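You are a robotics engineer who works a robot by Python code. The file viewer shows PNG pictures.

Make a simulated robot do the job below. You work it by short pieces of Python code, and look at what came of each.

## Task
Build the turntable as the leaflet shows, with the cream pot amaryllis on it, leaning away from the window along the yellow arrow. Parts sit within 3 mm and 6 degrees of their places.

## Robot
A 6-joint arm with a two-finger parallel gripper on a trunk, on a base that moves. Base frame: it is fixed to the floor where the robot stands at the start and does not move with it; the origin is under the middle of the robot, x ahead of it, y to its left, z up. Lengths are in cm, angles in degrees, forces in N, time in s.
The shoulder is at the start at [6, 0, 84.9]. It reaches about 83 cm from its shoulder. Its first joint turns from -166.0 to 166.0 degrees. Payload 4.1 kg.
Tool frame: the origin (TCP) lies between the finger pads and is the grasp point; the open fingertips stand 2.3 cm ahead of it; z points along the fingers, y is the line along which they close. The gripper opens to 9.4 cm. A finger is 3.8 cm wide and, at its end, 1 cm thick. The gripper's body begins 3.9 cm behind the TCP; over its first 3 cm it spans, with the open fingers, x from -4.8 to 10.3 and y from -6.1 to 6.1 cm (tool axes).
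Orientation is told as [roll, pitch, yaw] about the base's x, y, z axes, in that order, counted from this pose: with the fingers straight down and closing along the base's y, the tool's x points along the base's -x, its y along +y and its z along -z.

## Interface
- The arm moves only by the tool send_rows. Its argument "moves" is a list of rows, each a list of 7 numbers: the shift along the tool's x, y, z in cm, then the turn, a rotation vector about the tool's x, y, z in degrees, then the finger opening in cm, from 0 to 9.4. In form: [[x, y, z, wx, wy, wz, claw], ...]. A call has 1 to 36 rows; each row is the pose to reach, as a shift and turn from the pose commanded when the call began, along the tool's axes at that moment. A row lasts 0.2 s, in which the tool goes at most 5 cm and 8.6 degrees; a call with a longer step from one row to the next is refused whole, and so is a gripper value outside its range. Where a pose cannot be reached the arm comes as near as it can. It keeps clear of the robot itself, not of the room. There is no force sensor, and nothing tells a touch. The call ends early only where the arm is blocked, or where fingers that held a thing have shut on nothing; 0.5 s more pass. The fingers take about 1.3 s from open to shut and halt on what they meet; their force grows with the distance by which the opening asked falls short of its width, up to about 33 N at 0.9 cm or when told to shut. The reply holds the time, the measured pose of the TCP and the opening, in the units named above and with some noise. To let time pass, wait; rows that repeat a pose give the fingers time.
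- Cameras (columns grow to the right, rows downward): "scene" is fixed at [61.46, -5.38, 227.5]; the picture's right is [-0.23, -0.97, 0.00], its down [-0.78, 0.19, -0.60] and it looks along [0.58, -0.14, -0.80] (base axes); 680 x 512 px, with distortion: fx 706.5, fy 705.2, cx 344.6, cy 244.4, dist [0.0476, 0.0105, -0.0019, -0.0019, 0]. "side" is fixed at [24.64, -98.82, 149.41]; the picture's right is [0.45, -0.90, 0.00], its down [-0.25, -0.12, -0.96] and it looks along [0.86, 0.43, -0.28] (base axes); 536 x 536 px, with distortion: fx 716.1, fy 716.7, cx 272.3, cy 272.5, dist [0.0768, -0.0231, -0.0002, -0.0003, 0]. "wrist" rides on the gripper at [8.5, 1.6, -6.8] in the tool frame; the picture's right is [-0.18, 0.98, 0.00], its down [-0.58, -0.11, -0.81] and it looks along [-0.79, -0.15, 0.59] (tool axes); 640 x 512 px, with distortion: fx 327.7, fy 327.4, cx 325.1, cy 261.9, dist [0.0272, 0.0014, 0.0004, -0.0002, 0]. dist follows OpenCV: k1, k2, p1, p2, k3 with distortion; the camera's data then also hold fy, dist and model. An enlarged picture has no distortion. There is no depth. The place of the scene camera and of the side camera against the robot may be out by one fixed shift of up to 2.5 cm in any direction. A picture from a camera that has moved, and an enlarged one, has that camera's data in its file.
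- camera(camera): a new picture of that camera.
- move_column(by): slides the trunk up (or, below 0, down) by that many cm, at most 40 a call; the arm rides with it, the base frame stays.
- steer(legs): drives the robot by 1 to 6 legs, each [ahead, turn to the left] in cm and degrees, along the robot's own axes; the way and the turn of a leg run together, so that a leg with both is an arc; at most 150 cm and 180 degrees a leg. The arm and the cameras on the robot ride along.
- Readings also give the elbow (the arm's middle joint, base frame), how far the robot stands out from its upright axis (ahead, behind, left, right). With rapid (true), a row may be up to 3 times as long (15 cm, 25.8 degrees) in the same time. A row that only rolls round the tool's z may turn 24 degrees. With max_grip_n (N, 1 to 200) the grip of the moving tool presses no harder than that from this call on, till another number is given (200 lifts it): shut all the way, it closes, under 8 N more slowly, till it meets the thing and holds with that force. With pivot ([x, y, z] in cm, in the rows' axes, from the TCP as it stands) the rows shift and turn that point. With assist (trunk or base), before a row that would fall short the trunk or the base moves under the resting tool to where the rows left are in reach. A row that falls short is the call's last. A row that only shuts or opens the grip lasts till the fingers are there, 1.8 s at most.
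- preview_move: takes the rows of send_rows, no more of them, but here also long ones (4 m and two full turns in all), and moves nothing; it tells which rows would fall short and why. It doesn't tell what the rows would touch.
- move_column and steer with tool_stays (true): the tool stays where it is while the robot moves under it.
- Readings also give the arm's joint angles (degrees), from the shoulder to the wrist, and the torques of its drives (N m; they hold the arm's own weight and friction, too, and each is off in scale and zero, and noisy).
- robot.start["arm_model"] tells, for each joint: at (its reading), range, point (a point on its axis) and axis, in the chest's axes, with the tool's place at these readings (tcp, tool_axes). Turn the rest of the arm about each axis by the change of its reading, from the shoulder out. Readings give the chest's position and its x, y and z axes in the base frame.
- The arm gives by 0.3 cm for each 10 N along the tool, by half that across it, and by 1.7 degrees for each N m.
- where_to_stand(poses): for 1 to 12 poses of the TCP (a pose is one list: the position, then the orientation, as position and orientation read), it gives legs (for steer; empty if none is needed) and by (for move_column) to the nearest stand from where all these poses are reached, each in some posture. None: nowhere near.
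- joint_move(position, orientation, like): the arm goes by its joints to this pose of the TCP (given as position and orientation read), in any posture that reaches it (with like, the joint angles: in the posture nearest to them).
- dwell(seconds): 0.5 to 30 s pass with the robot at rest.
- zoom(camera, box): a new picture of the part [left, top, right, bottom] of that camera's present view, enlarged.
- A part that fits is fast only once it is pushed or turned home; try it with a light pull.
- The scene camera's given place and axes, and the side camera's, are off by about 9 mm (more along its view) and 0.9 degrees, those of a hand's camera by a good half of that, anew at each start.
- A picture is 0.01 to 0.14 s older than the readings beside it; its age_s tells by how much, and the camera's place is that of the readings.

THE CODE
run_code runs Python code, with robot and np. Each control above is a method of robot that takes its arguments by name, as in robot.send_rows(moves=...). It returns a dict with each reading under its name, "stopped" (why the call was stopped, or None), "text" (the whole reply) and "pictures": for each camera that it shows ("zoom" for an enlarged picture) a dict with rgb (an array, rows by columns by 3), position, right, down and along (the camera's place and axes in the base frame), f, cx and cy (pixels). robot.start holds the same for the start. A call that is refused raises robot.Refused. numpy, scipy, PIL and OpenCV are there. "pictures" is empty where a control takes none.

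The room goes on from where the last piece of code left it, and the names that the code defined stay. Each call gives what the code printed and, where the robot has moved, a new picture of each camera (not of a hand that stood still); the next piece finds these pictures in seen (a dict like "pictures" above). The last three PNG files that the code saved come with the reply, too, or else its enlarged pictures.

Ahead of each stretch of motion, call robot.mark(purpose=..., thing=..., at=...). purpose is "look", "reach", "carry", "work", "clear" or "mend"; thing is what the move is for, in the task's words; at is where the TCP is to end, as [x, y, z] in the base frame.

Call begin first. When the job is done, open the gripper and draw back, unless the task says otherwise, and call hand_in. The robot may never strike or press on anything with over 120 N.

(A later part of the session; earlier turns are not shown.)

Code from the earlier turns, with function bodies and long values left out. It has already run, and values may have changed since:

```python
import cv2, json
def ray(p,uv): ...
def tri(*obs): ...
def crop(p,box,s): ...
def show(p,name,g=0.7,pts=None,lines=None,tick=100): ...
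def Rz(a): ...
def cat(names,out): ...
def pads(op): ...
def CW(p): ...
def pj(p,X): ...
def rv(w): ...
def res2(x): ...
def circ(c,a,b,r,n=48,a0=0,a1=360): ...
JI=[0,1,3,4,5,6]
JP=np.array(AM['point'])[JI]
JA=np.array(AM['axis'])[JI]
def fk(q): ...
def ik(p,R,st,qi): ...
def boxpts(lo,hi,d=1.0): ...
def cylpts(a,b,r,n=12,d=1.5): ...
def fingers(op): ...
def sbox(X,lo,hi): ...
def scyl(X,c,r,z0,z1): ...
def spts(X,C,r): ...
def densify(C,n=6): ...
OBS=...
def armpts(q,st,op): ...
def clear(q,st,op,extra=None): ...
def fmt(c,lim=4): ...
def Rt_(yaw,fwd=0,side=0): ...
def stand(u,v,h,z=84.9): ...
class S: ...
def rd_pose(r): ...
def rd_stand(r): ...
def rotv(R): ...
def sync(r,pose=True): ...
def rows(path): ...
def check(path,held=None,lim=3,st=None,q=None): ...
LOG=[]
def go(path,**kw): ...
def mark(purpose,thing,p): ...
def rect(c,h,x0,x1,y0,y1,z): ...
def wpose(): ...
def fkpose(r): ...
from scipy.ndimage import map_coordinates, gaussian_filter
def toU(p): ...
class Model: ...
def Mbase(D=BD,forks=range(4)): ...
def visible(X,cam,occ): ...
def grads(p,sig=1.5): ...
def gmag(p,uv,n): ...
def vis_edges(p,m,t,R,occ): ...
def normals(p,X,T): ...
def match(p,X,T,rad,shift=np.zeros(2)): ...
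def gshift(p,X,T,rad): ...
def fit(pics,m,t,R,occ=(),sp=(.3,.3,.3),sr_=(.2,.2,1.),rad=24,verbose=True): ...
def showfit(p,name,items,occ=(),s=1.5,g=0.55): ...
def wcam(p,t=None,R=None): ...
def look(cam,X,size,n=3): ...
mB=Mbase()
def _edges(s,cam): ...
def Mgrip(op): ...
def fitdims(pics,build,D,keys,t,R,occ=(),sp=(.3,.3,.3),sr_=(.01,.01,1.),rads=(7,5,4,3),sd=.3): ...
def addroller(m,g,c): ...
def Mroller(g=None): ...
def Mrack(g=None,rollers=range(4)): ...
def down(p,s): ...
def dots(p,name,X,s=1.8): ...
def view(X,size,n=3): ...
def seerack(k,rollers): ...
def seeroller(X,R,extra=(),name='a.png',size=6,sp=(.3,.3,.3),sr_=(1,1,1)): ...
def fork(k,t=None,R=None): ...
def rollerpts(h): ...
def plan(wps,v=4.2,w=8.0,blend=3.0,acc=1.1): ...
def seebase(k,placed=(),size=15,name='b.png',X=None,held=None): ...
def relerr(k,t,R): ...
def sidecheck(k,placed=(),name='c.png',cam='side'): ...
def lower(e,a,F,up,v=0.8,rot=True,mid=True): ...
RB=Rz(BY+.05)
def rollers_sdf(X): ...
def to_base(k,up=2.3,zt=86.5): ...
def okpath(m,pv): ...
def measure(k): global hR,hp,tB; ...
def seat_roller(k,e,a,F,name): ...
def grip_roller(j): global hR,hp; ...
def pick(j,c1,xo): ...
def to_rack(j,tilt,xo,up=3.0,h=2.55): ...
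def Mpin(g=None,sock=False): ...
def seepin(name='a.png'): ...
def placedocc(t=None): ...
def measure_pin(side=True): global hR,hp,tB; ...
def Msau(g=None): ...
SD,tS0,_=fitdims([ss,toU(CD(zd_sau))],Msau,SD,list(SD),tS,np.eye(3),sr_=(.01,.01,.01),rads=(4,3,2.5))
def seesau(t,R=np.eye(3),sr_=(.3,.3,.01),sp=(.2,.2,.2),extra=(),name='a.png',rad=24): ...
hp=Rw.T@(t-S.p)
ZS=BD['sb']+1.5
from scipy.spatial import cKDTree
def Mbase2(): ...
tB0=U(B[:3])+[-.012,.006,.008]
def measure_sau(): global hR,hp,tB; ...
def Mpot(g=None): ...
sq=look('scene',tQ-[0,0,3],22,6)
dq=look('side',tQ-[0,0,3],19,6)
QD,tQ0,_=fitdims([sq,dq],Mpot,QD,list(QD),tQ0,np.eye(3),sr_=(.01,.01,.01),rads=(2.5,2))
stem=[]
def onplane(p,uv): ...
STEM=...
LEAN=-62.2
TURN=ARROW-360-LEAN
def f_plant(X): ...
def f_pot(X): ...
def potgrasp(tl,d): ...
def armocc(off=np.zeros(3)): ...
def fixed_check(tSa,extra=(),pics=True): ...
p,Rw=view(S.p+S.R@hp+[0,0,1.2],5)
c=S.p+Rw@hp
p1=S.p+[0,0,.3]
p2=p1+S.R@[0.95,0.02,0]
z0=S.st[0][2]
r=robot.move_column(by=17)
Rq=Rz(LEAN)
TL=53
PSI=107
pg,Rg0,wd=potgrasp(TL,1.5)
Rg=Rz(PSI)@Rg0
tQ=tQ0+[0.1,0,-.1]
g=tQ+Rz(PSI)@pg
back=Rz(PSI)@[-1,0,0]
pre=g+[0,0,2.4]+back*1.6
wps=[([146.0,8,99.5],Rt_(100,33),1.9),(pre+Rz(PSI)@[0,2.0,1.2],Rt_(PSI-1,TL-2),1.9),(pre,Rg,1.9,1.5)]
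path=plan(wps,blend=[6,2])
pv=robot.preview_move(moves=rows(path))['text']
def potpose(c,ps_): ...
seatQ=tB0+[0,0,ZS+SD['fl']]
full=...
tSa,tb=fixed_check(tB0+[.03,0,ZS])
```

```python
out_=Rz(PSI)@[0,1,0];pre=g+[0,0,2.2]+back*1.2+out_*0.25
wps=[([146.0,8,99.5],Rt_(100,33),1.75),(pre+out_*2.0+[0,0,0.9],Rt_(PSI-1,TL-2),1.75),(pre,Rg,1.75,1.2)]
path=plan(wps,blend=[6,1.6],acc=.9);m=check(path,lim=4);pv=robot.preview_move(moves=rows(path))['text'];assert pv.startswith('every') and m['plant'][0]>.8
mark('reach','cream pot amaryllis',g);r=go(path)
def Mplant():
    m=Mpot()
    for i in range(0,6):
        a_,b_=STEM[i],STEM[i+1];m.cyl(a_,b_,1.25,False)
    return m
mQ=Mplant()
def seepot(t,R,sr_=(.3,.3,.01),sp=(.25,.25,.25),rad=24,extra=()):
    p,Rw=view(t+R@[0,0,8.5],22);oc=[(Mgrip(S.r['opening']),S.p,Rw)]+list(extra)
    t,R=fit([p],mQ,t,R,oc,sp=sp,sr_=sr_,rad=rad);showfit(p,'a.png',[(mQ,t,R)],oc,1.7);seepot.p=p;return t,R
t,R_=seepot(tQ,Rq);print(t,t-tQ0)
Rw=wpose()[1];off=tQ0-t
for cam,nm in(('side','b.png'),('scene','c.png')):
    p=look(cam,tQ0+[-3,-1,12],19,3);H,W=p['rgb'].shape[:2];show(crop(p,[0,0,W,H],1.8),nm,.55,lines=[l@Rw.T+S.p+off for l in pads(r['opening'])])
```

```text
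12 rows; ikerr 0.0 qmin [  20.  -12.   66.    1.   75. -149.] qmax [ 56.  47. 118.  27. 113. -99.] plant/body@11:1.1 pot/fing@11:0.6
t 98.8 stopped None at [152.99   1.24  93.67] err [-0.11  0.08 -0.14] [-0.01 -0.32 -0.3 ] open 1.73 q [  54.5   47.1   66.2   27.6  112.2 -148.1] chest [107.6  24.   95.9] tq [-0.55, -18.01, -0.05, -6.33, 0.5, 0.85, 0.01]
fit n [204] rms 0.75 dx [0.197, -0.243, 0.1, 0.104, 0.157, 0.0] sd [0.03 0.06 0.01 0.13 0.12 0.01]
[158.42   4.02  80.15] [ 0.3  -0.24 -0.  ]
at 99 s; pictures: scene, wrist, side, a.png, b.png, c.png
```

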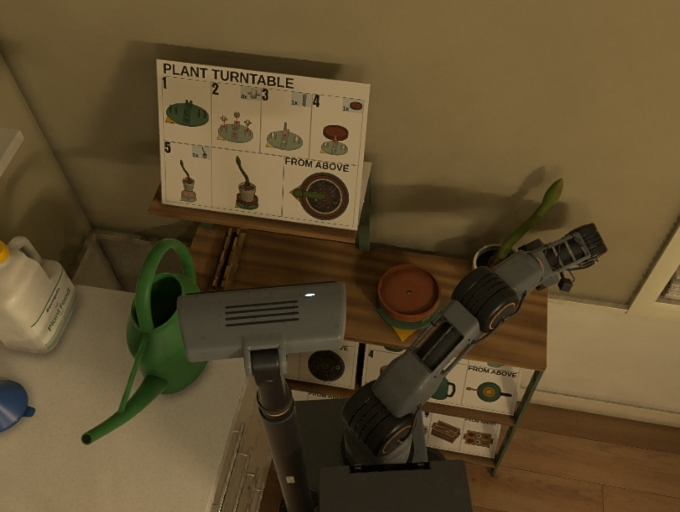

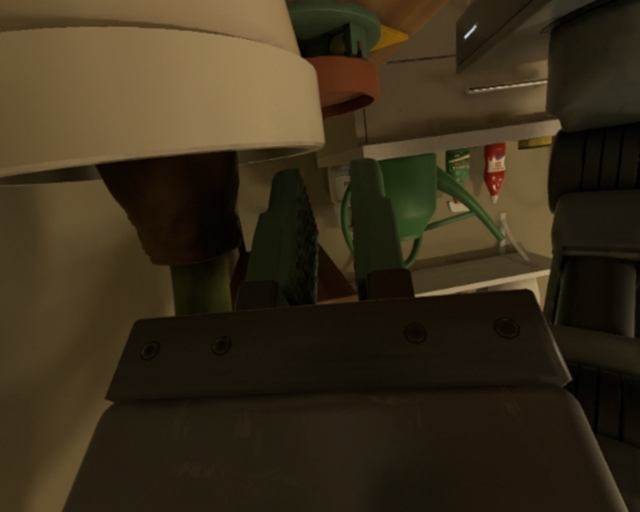

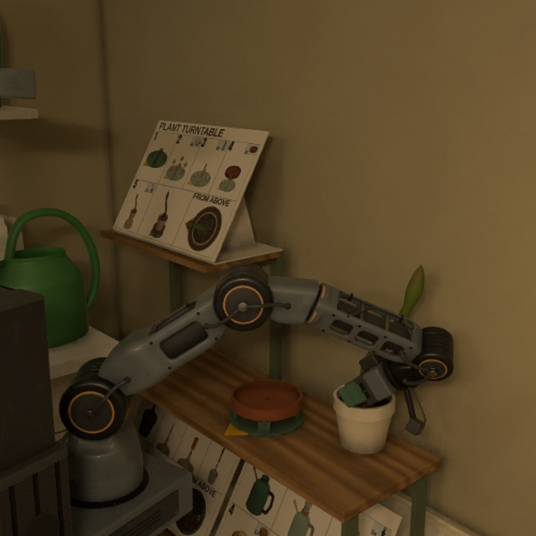

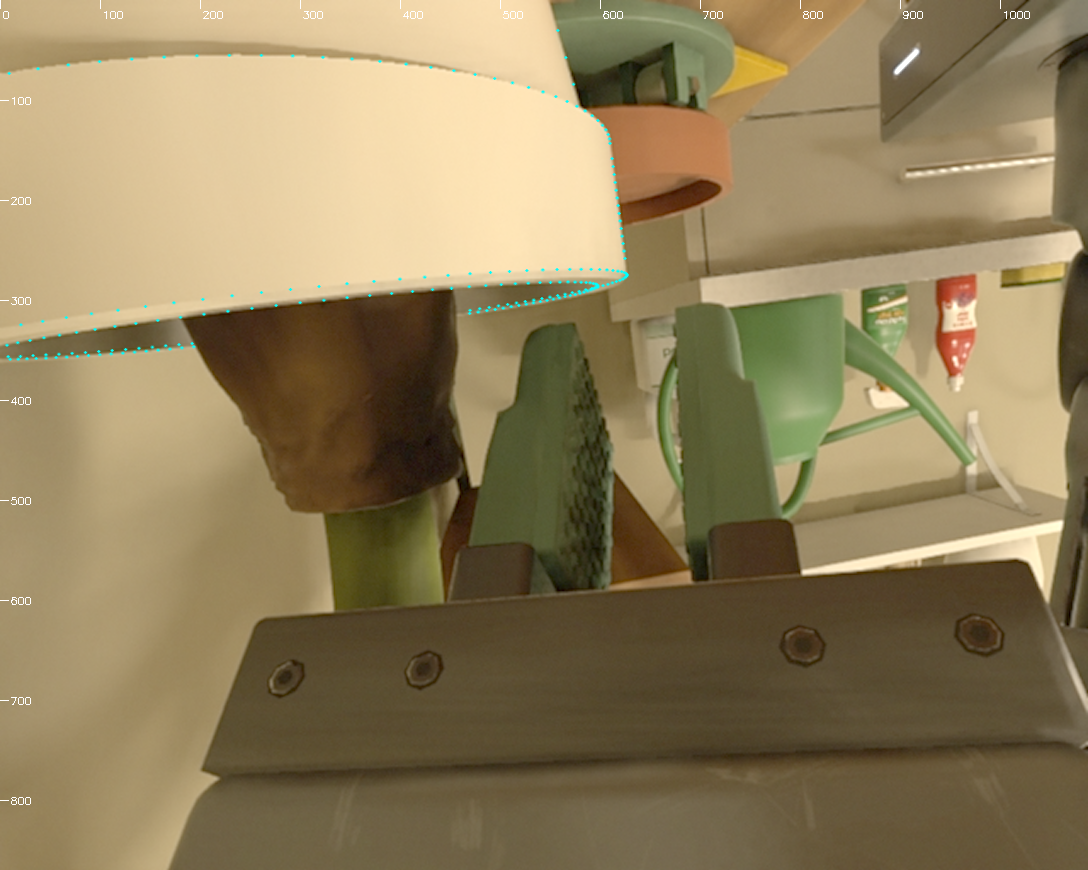

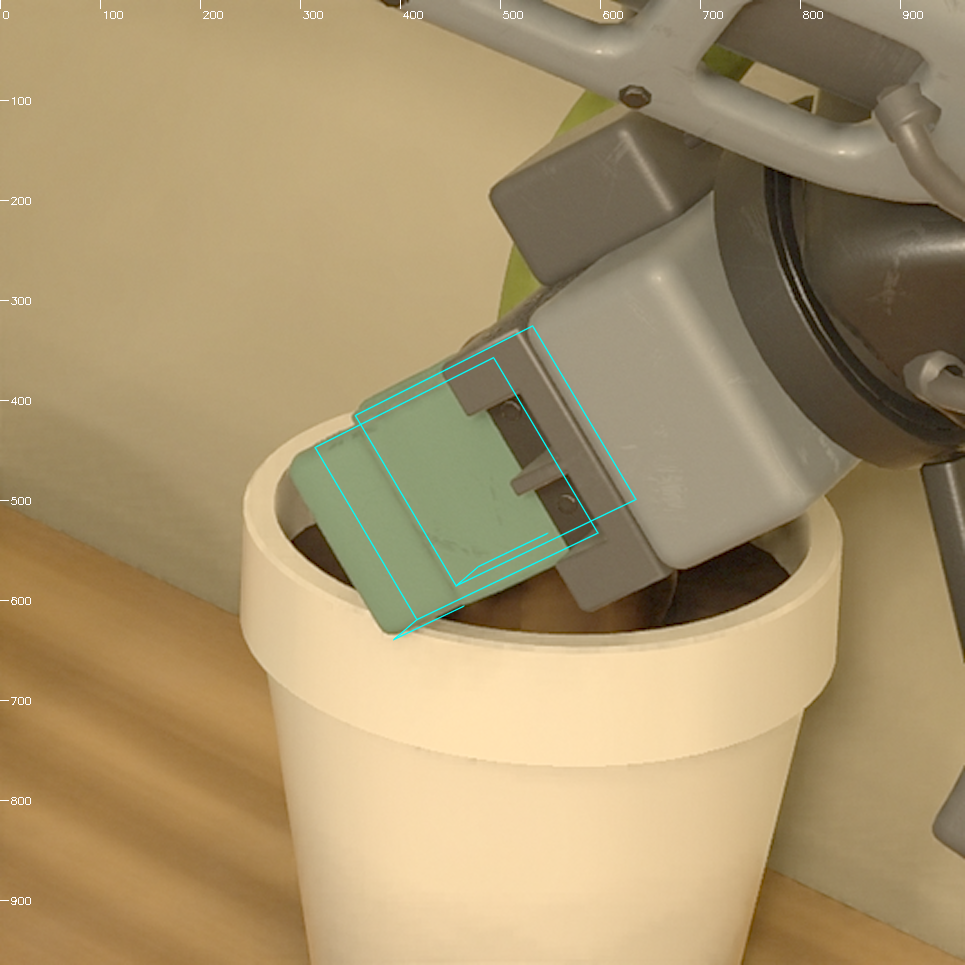

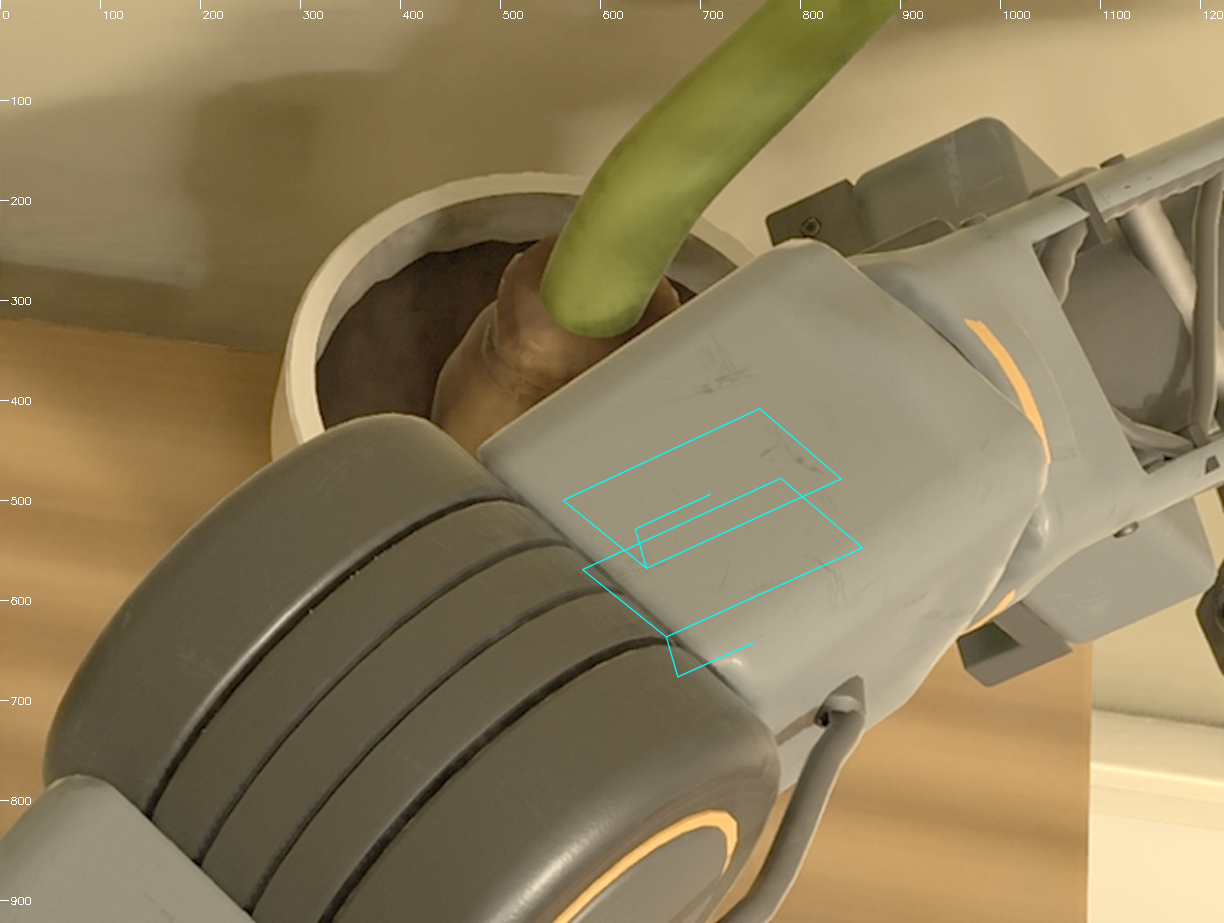

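```python
tQ=np.array([158.39,4.12,80.15]);OBS['plant']=lambda X:f_plant((X-tQ)@Rq);OBS['pot']=lambda X:f_pot((X-tQ)@Rq)
pg,Rg0,wd=potgrasp(TL,1.6);g=tQ+Rz(PSI)@pg
path=plan([(g+[0,0,1.65]+back*0.85,Rg,1.75),(g,Rg,1.75)],v=.6,acc=.5,blend=.3);m=check(path,lim=4)
r=go(path)
t,R_=seepot(tQ,Rq);Rw=wpose()[1];cn=S.p+Rw@[1.9,0,2.3];print(t,'corner in pot frame',Rz(-PSI)@(cn-t),'want',Rg0@[1.9,0,2.3]+pg)
p=look('side',tQ0+[-3,-1,10],19,3);show(crop(p,[0,0,536,536],1.8),'b.png',.55,lines=[l@Rw.T+S.p+tQ0-t for l in pads(r['opening'])])
```

```text
6 rows; ikerr 0.0 qmin [  54.   48.   66.   27.  109. -149.] qmax [  54.   48.   69.   28.  112. -148.] plant/body@5:0.6 pot/fing@5:0.2
t 100.4 stopped None at [152.95   2.35  91.52] err [-0.22  0.08 -0.09] [-0.01 -0.32 -0.3 ] open 1.73 q [  53.7   47.3   69.9   27.6  108.4 -149.2] chest [107.6   23.99  95.9 ] tq [-0.29, -18.64, 0.14, -5.91, 0.41, 0.68, -0.08]
fit n [119] rms 0.66 dx [0.104, -0.39, -0.02, 0.049, 0.166, 0.0] sd [0.03 0.07 0.03 0.26 0.2  0.01]
[158.49   3.73  80.13] corner in pot frame [0.86 5.5  8.58] want [0.46 5.53 8.55]
at 100 s; pictures: scene, wrist, side, a.png, b.png
```

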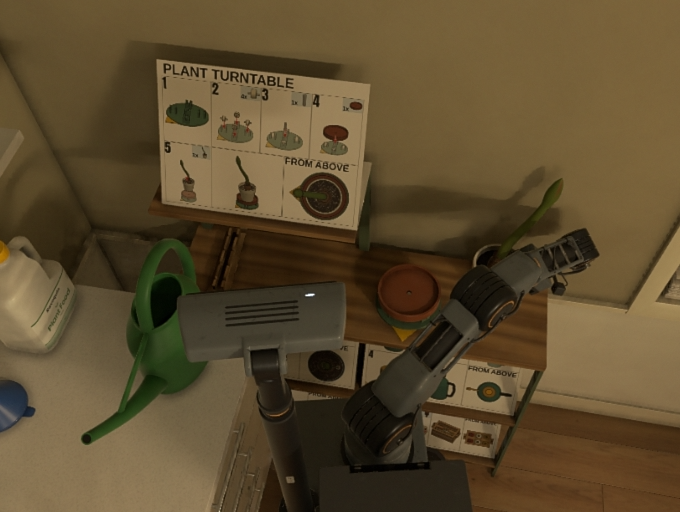

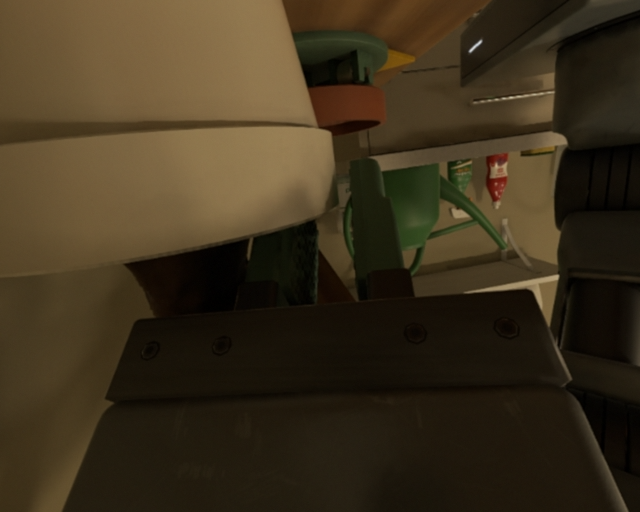

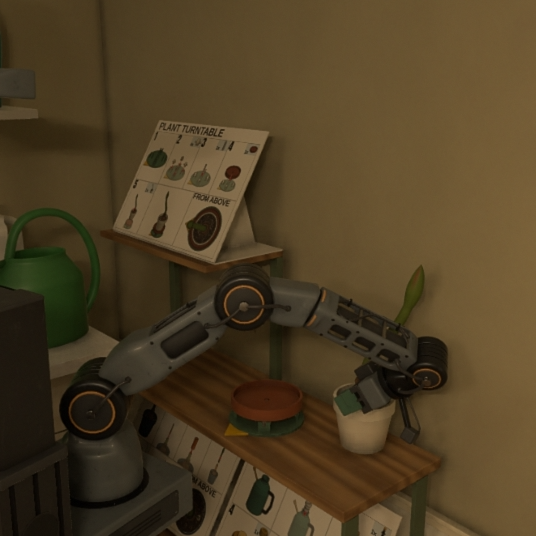

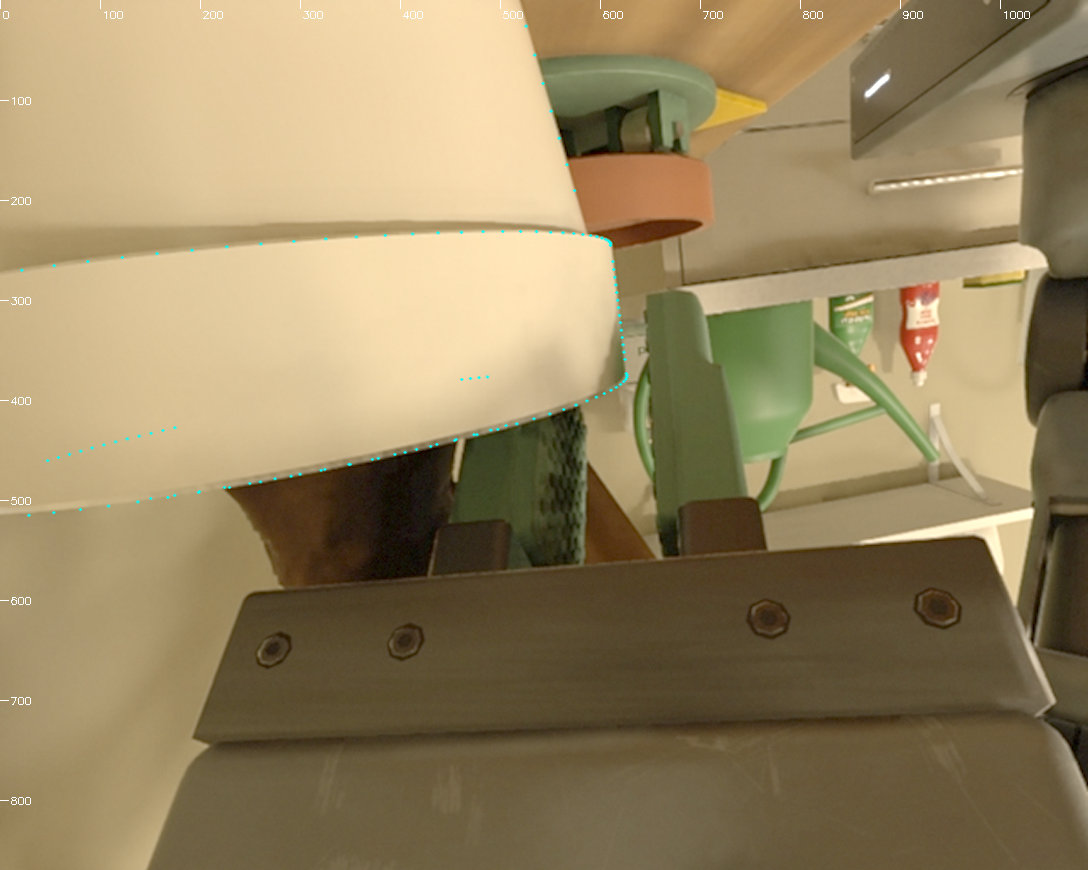

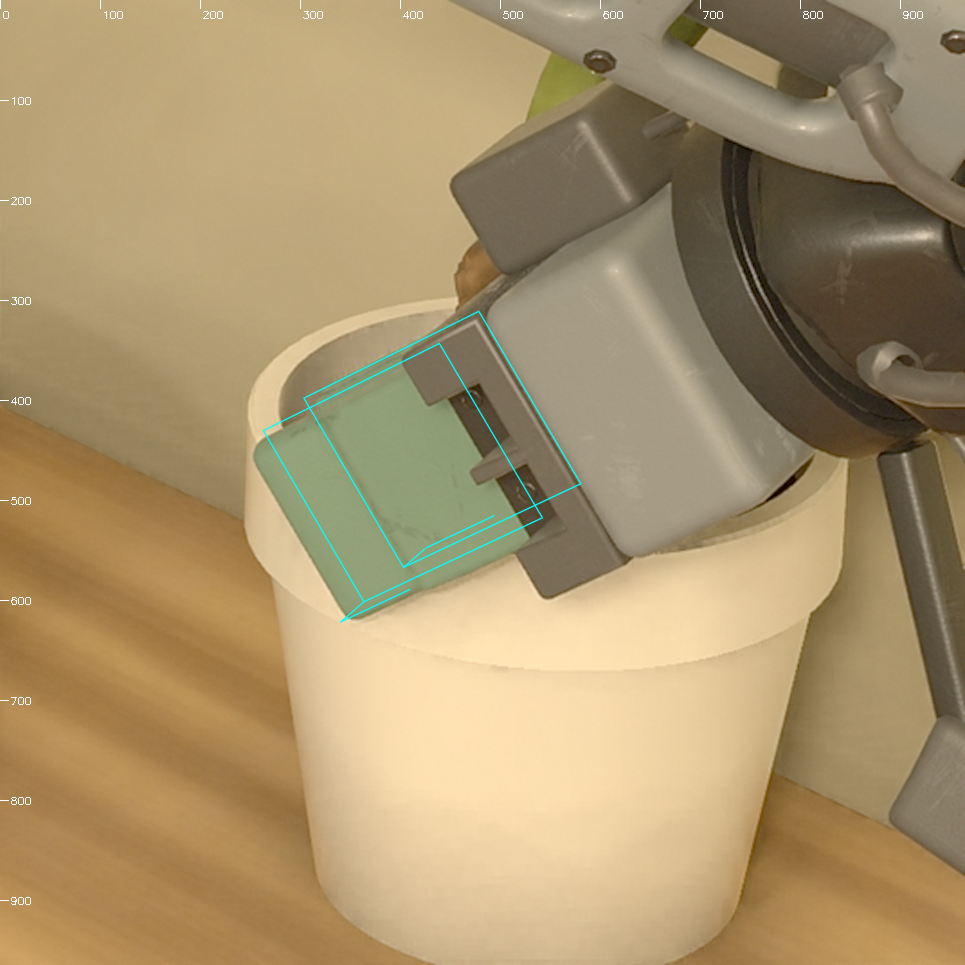

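```python
def findtip(Xg,name=None):
    obs=[];ims=[]
    for cam in('scene','side'):
        p=look(cam,np.array(Xg)-[0,0,2],12,3);a=p['rgb'];uv=pj(p,np.array(Xg))[0]
        ind=gaussian_filter((a[...,1]-a[...,2])/(a[...,1]+a[...,2]+10),1.0)
        bud=pj(p,np.array(Xg)-[0,0,3.5])[0].round().astype(int);bg=np.median(ind[max(0,int(uv[1])-70):int(uv[1])-30,int(uv[0])-40:int(uv[0])+40])
        fg=np.percentile(ind[bud[1]-15:bud[1]+15,bud[0]-50:bud[0]+50],80)
        n,lab,stt,_=cv2.connectedComponentsWithStats((ind>bg+0.35*(fg-bg)).astype(np.uint8));cand=np.bincount(lab[bud[1]-15:bud[1]+15,bud[0]-50:bud[0]+50].ravel(),minlength=n);cand[0]=0
        ys,xs=np.where(lab==cand.argmax());y=ys.min();u_=(xs[ys<=y+1].mean(),y);obs.append((p,u_))
    X,e_=tri(*obs)
    if name:
        for i,(p,u_) in enumerate(obs):
            l,t_=int(max(0,u_[0]-110)),int(max(0,u_[1]-40));show(crop(p,[l,t_,l+220,t_+260],2),f't{i}.png',.6,pts=[X])
        cat(['t0.png','t1.png'],name)
    return X,e_
tip0,e_=findtip(tQ0+stem[0]);print('tip',tip0-tQ0,e_)
r=go([(S.p,S.R,0.0)],max_grip_n=200);tq0=np.array(r['joint torques'])
tip,e_=findtip(tQ0+stem[0],'c.png');print('tip moved',tip-tip0,e_)
def sidepot(t,R,sr_=(1,1,.01),sp=(.2,.2,.2),rad=10,cams=('side','scene'),extra=()):
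    ps=[look(c_,t+[0,0,5.5],19,4) for c_ in cams];oc=armocc(np.array([-.25,.1,0]))+list(extra)
    t,R=fit(ps,mQ,t,R,oc,sp=sp,sr_=sr_,rad=rad);showfit(ps[0],'b.png',[(mQ,t,R)],oc,1.8);sidepot.p=ps;sidepot.oc=oc;return t,R
t,R_=sidepot(tQ0,Rq,cams=('side',));print(t-tQ0,np.degrees(R_[:2,2]))
t,R_=seepot(tQ,Rq,sr_=(2,2,.01));print(t,np.degrees(R_[:2,2]))
```

```text
tip [ 4.34 -8.23 37.31] [0. 0.]
t 101.1 stopped None at [153.04   2.3   91.62] err [-0.13  0.02  0.01] [-0.01 -0.32 -0.4 ] open 0.93 q [  53.7   47.3   69.7   27.7  108.5 -149.1] chest [107.61  23.99  95.91] tq [-0.39, -17.16, 0.08, -5.28, 0.03, 0.95, -0.04]
tip moved [-0.16  0.32  0.12] [0. 0.]
fit n [200] rms 0.39 dx [-0.072, 0.075, 0.097, -0.092, -0.643, -0.0] sd [0.1  0.09 0.07 0.18 0.21 0.01]
[-0.07  0.08  0.1 ] [-0.64  0.09]
fit n [111] rms 0.46 dx [-0.003, -0.201, -0.013, 0.199, -0.339, -0.0] sd [0.04 0.11 0.06 0.59 0.3  0.01]
[158.39   3.92  80.14] [-0.34 -0.2 ]
at 101 s; pictures: scene, wrist, side, c.png, b.png, a.png
```

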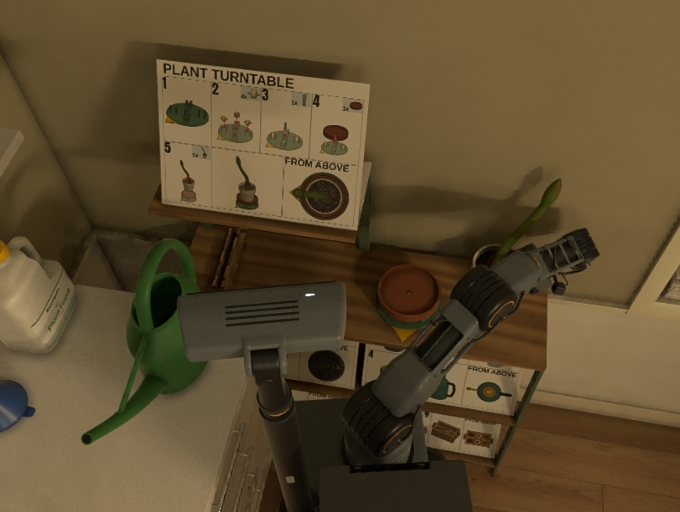

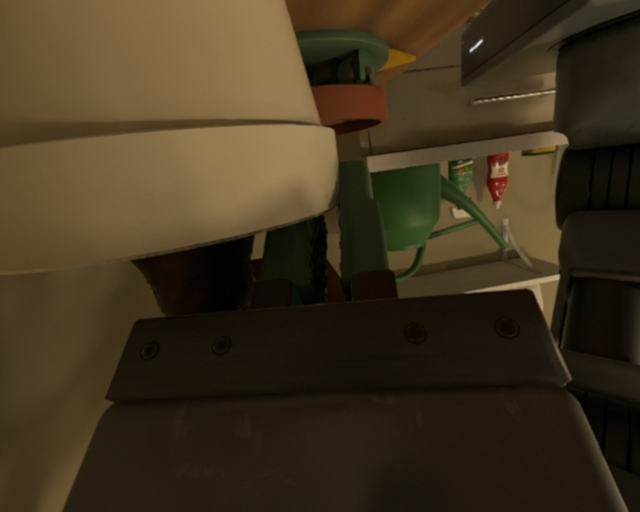

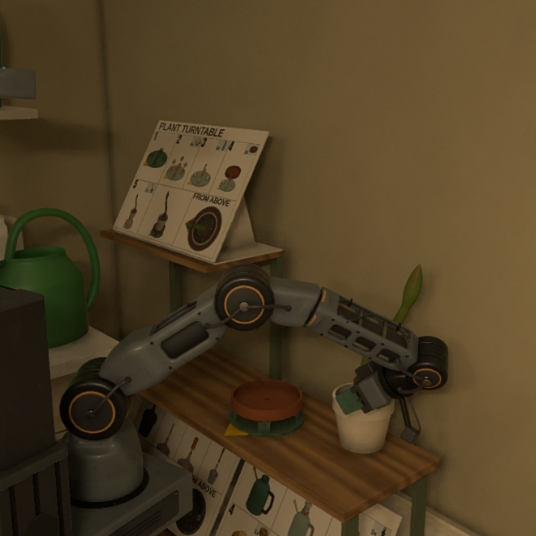

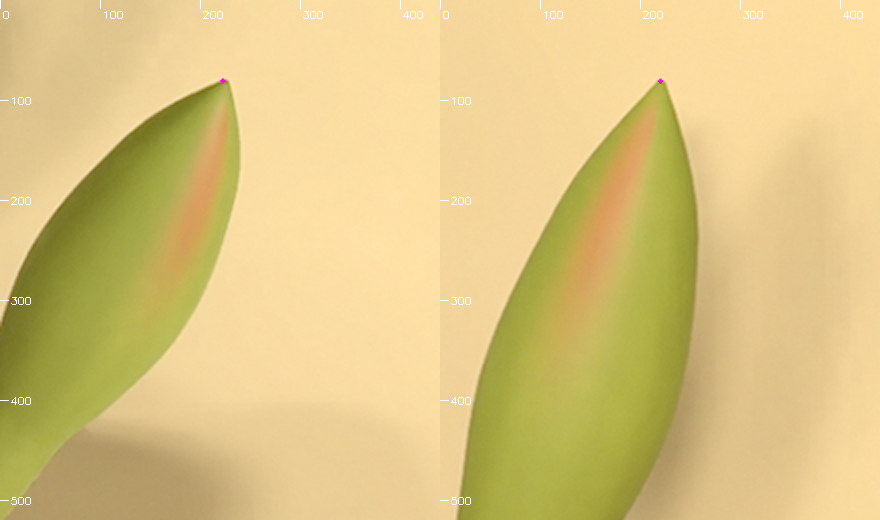

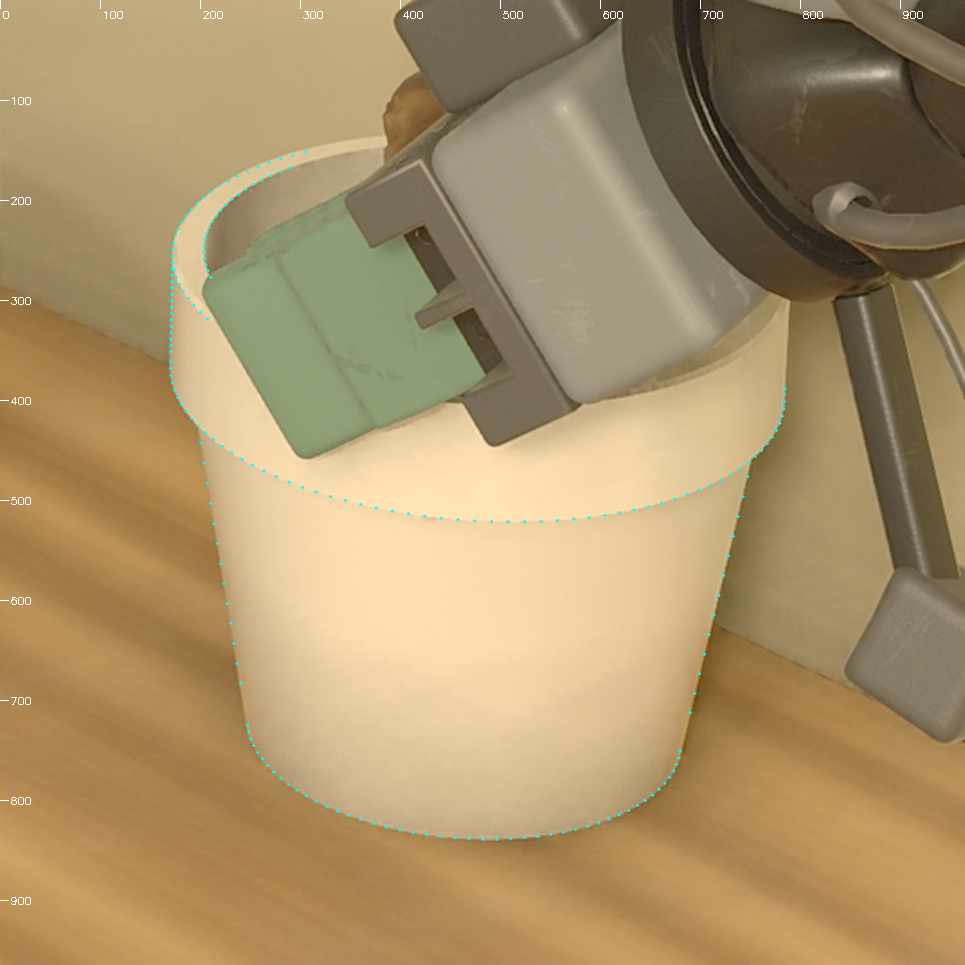

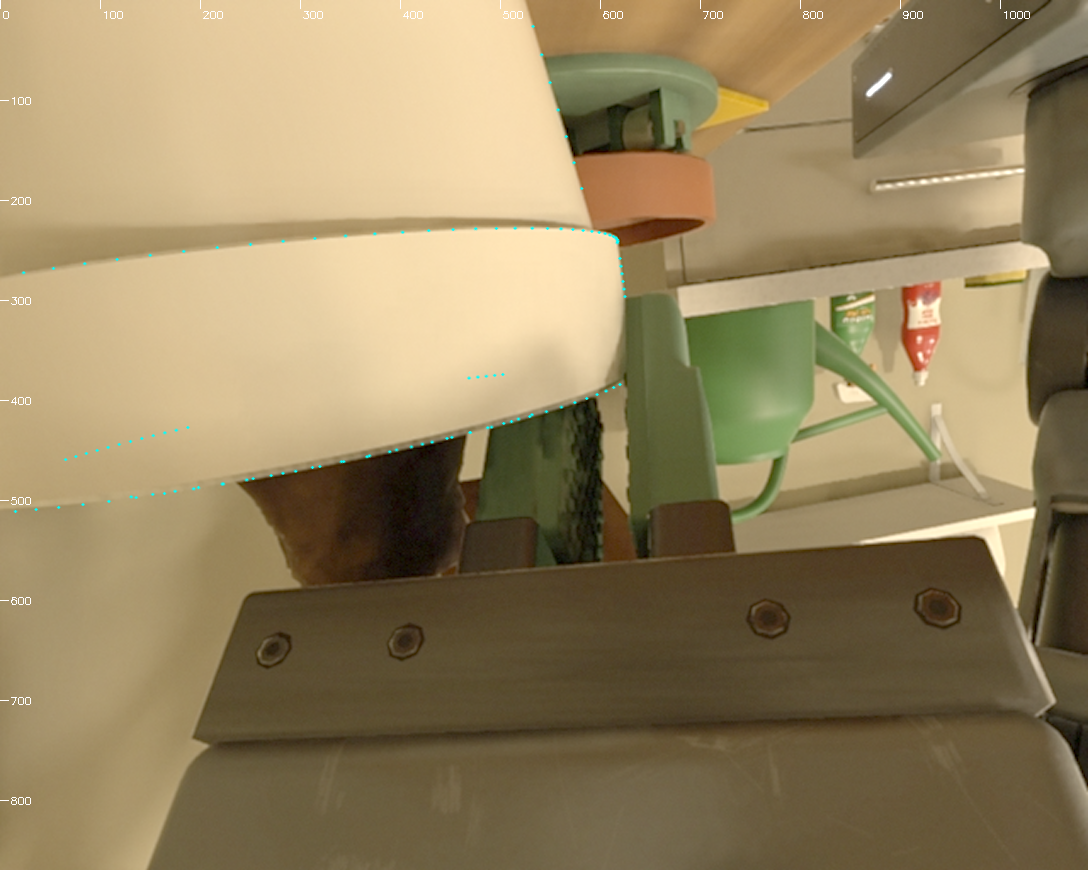

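```python
mark('carry','cream pot amaryllis',potpose(seatQ,PSI+TURN)[0])
r=go(plan([(S.p+[0,0,1.3],S.R,0)],v=.5,acc=.4));print(np.array(r['joint torques'])-tq0)
tip,e_=findtip(tip0+[0,0,1.3],'c.png');print('tip moved',tip-tip0,e_)
t,R_=seepot(tQ+[0,0,1.3],Rq,sr_=(3,3,.01));print(t,np.degrees(R_[:2,2]))
t,R_=sidepot(tQ0+[0,0,1.2],Rq,cams=('side',),sr_=(3,3,.01));print(t-tQ0,np.degrees(R_[:2,2]))
```

```text
t 102.4 stopped None at [153.04   2.37  92.63] err [-0.13  0.09 -0.28] [ 0.15  0.55 -0.16] open 0.68 q [  53.6   46.7   69.1   27.6  110.1 -148.1] chest [107.63  23.98  95.9 ] tq [0.25, -21.22, 0.23, -7.86, 1.29, 1.65, -0.27]
[ 0.64 -4.06  0.15 -2.58  1.26  0.7  -0.23]
tip moved [ 1.12  0.18 -0.11] [0.02 0.02]
fit n [118] rms 0.65 dx [0.134, -0.045, -0.508, -1.431, -1.985, 0.0] sd [0.07 0.17 0.04 0.76 0.5  0.01]
[158.52   4.08  80.94] [-1.98  1.43]
fit n [215] rms 0.81 dx [-0.486, 0.377, -0.464, 1.704, -0.627, 0.0] sd [0.13 0.11 0.1  0.3  0.39 0.01]
[-0.49  0.38  0.74] [-0.63 -1.7 ]
at 102 s; pictures: scene, wrist, side, c.png, a.png, b.png
```

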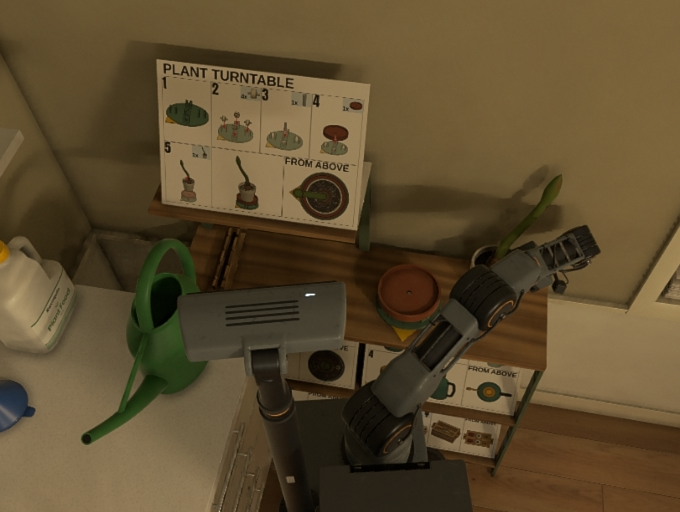

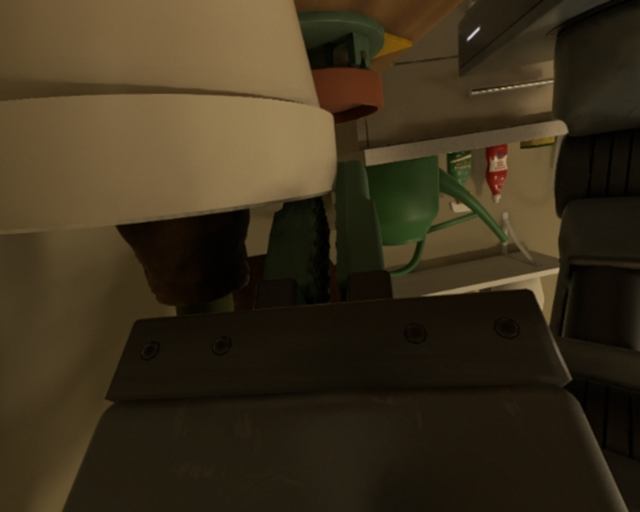

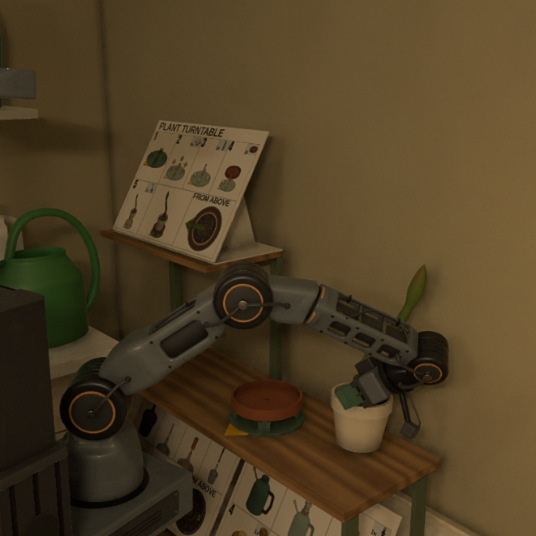

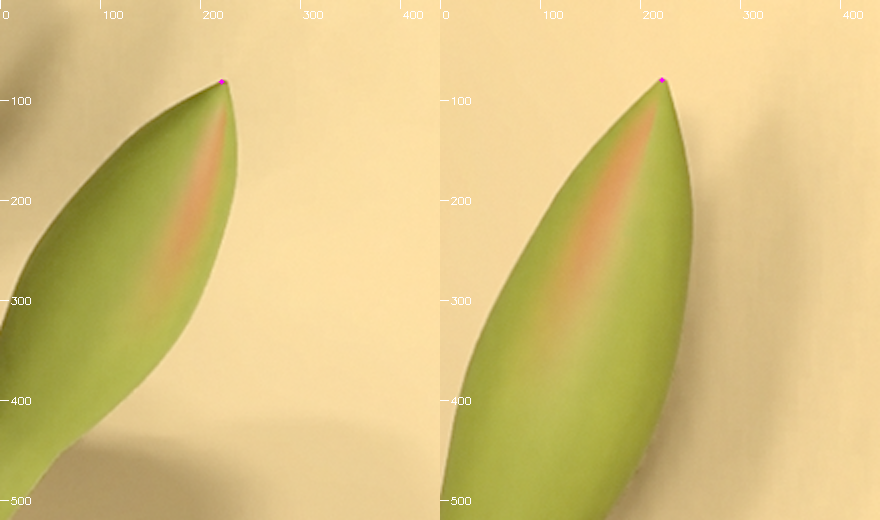

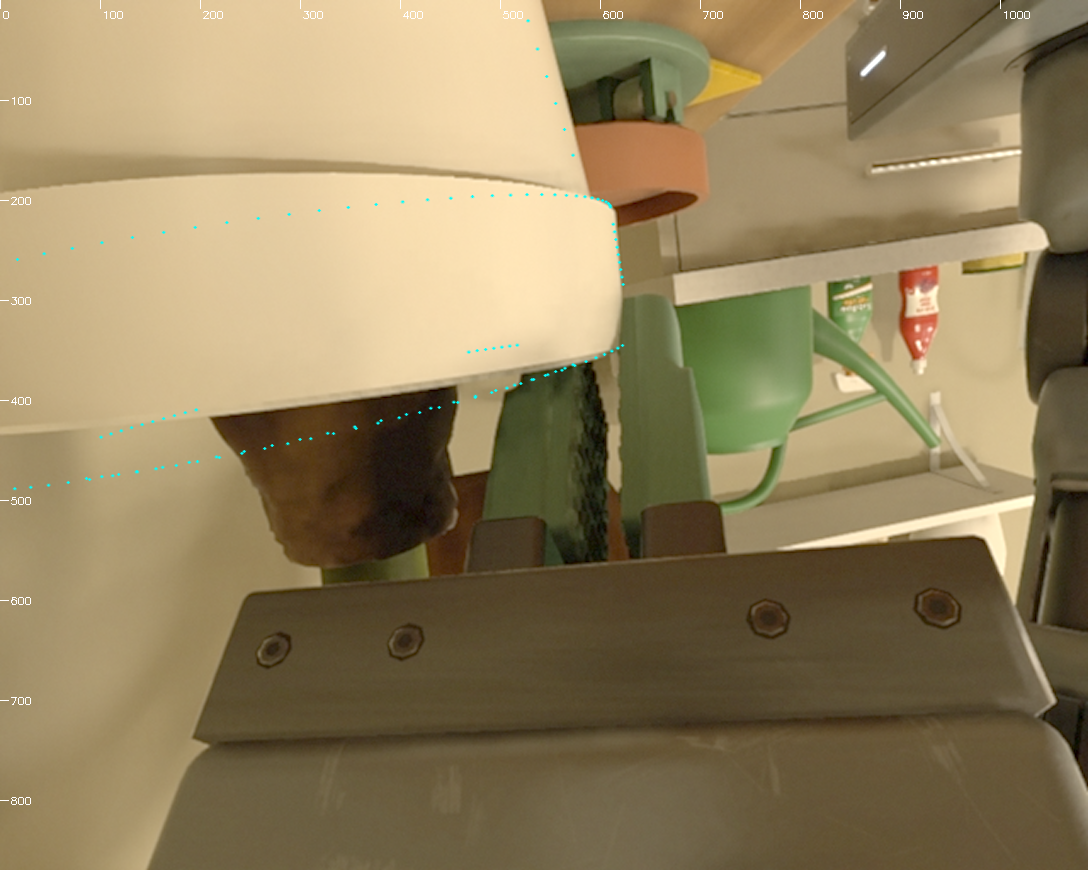

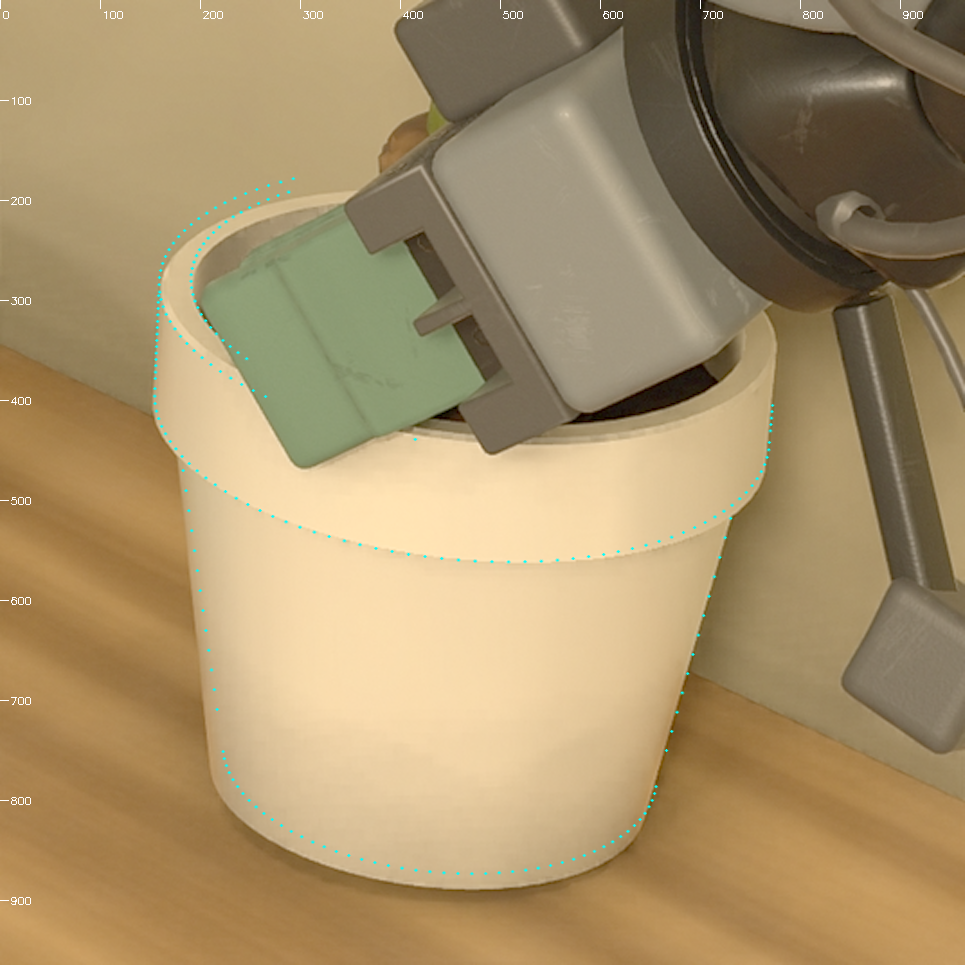

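```python
t,R_=sidepot(tQ0+[-.5,0.1,.19],rv([0,2.5,0])@Rq,cams=('side',),sr_=(3,3,.01),sp=(.3,.3,.03));print(t-tQ0,np.degrees(R_[:2,2]),'tip pred',t+R_@STEM[-1]-tip)
tw_,Rw_=seepot(t+(tQ-tQ0),R_,sr_=(2,2,.01),rad=10);Rw=wpose()[1];cn=S.p+Rw@[1.9,0,2.3];print(tw_-tQ,np.degrees(Rw_[:2,2]),'corner in pot',Rz(LEAN-PSI)@Rw_.T@(cn-tw_))
def jac(q,P):
    _,_,o=fk(q);J=[]
    for i in range(6):
        R,t=o[i];a=Rz(S.st[1])@R@JA[i];p=Rz(S.st[1])@(R@JP[i]+t)+S.st[0];J.append(np.r_[np.cross(a,(P-p)/100),a])
    return np.array(J)
tqs=[np.array(l[2]['joint torques'])[JI] for l in LOG[-4:]];dq_=tqs[3]-(tqs[0]+tqs[1])/2;print(dq_)
J=jac(S.q,cn+[0,0,.5]);A=-np.stack([J@np.r_[0,0,-1,0,0,0],J@np.r_[0,0,0,Rz(PSI)@[1,0,0]],J@np.r_[-out_,0,0,0]],1);sg=np.array([.4,.7,.5,.1,.1,.05])
x=np.linalg.lstsq(A/sg[:,None],dq_/sg,rcond=None)[0];print('F,M,H',x,np.sqrt(np.diag(np.linalg.inv((A/sg[:,None]).T@(A/sg[:,None])))),A@x-dq_)
Fv,M_,H_=x;print('W',(Fv*9.6-M_*100-H_*9.6)/4.1)
# soil level at the wall, all round
def onwall(p,uv,r_=5.3):
    o,d=ray(p,uv);o=o-tQ0;a=d[:2]@d[:2];b=o[:2]@d[:2];c=o[:2]@o[:2]-r_*r_;X=o+d*(-b+np.sqrt(b*b-a*c))/a;return round(np.degrees(np.arctan2(X[1],X[0]))),round(QD['H']-X[2],2)
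for r_ in(5.35,5.0):
    print([onwall(sq,np.array(uv)/1.7,r_) for uv in[(430,261),(470,240),(540,225),(740,280),(780,322),(805,362)]],[onwall(dq,np.array(uv)/2,r_) for uv in[(300,383),(360,349),(700,373),(760,397),(800,425)]])
```

```text
fit n [223] rms 0.43 dx [-0.171, 0.39, 0.01, 0.358, 0.29, -0.0] sd [0.05 0.05 0.03 0.18 0.2  0.01]
[-0.67  0.49  0.2 ] [ 2.79 -0.36] tip pred [ 0.01  0.06 -0.  ]
fit n [133] rms 0.81 dx [0.06, -0.333, 0.315, 0.279, 0.267, -0.0] sd [0.04 0.11 0.05 0.51 0.25 0.01]
[-0.61  0.16  0.51] [ 3.06 -0.64] corner in pot [0.39 5.45 9.09]
[ 0.67 -2.89 -1.74  0.84  0.88 -0.24]
F,M,H [7.62 0.32 0.23] [0.61 0.07 0.56] [-0.59 -0.68  0.11 -0.08  0.   -0.02]
W 9.617983792705353
[(48, np.float64(1.73)), (36, np.float64(1.76)), (16, np.float64(1.83)), (-37, np.float64(1.71)), (-52, np.float64(1.8)), (-65, np.float64(1.81))] [(95, np.float64(1.85)), (79, np.float64(1.6)), (9, np.float64(1.8)), (-5, np.float64(1.79)), (-18, np.float64(1.85))]
[(55, np.float64(0.83)), (39, np.float64(1.1)), (18, np.float64(1.32)), (-39, np.float64(1.19)), (-56, np.float64(1.16)), (-71, np.float64(0.95))] [(101, np.float64(1.56)), (82, np.float64(1.4)), (7, np.float64(1.61)), (-9, np.float64(1.55)), (-24, np.float64(1.52))]
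at 102 s; pictures: b.png, a.png
```

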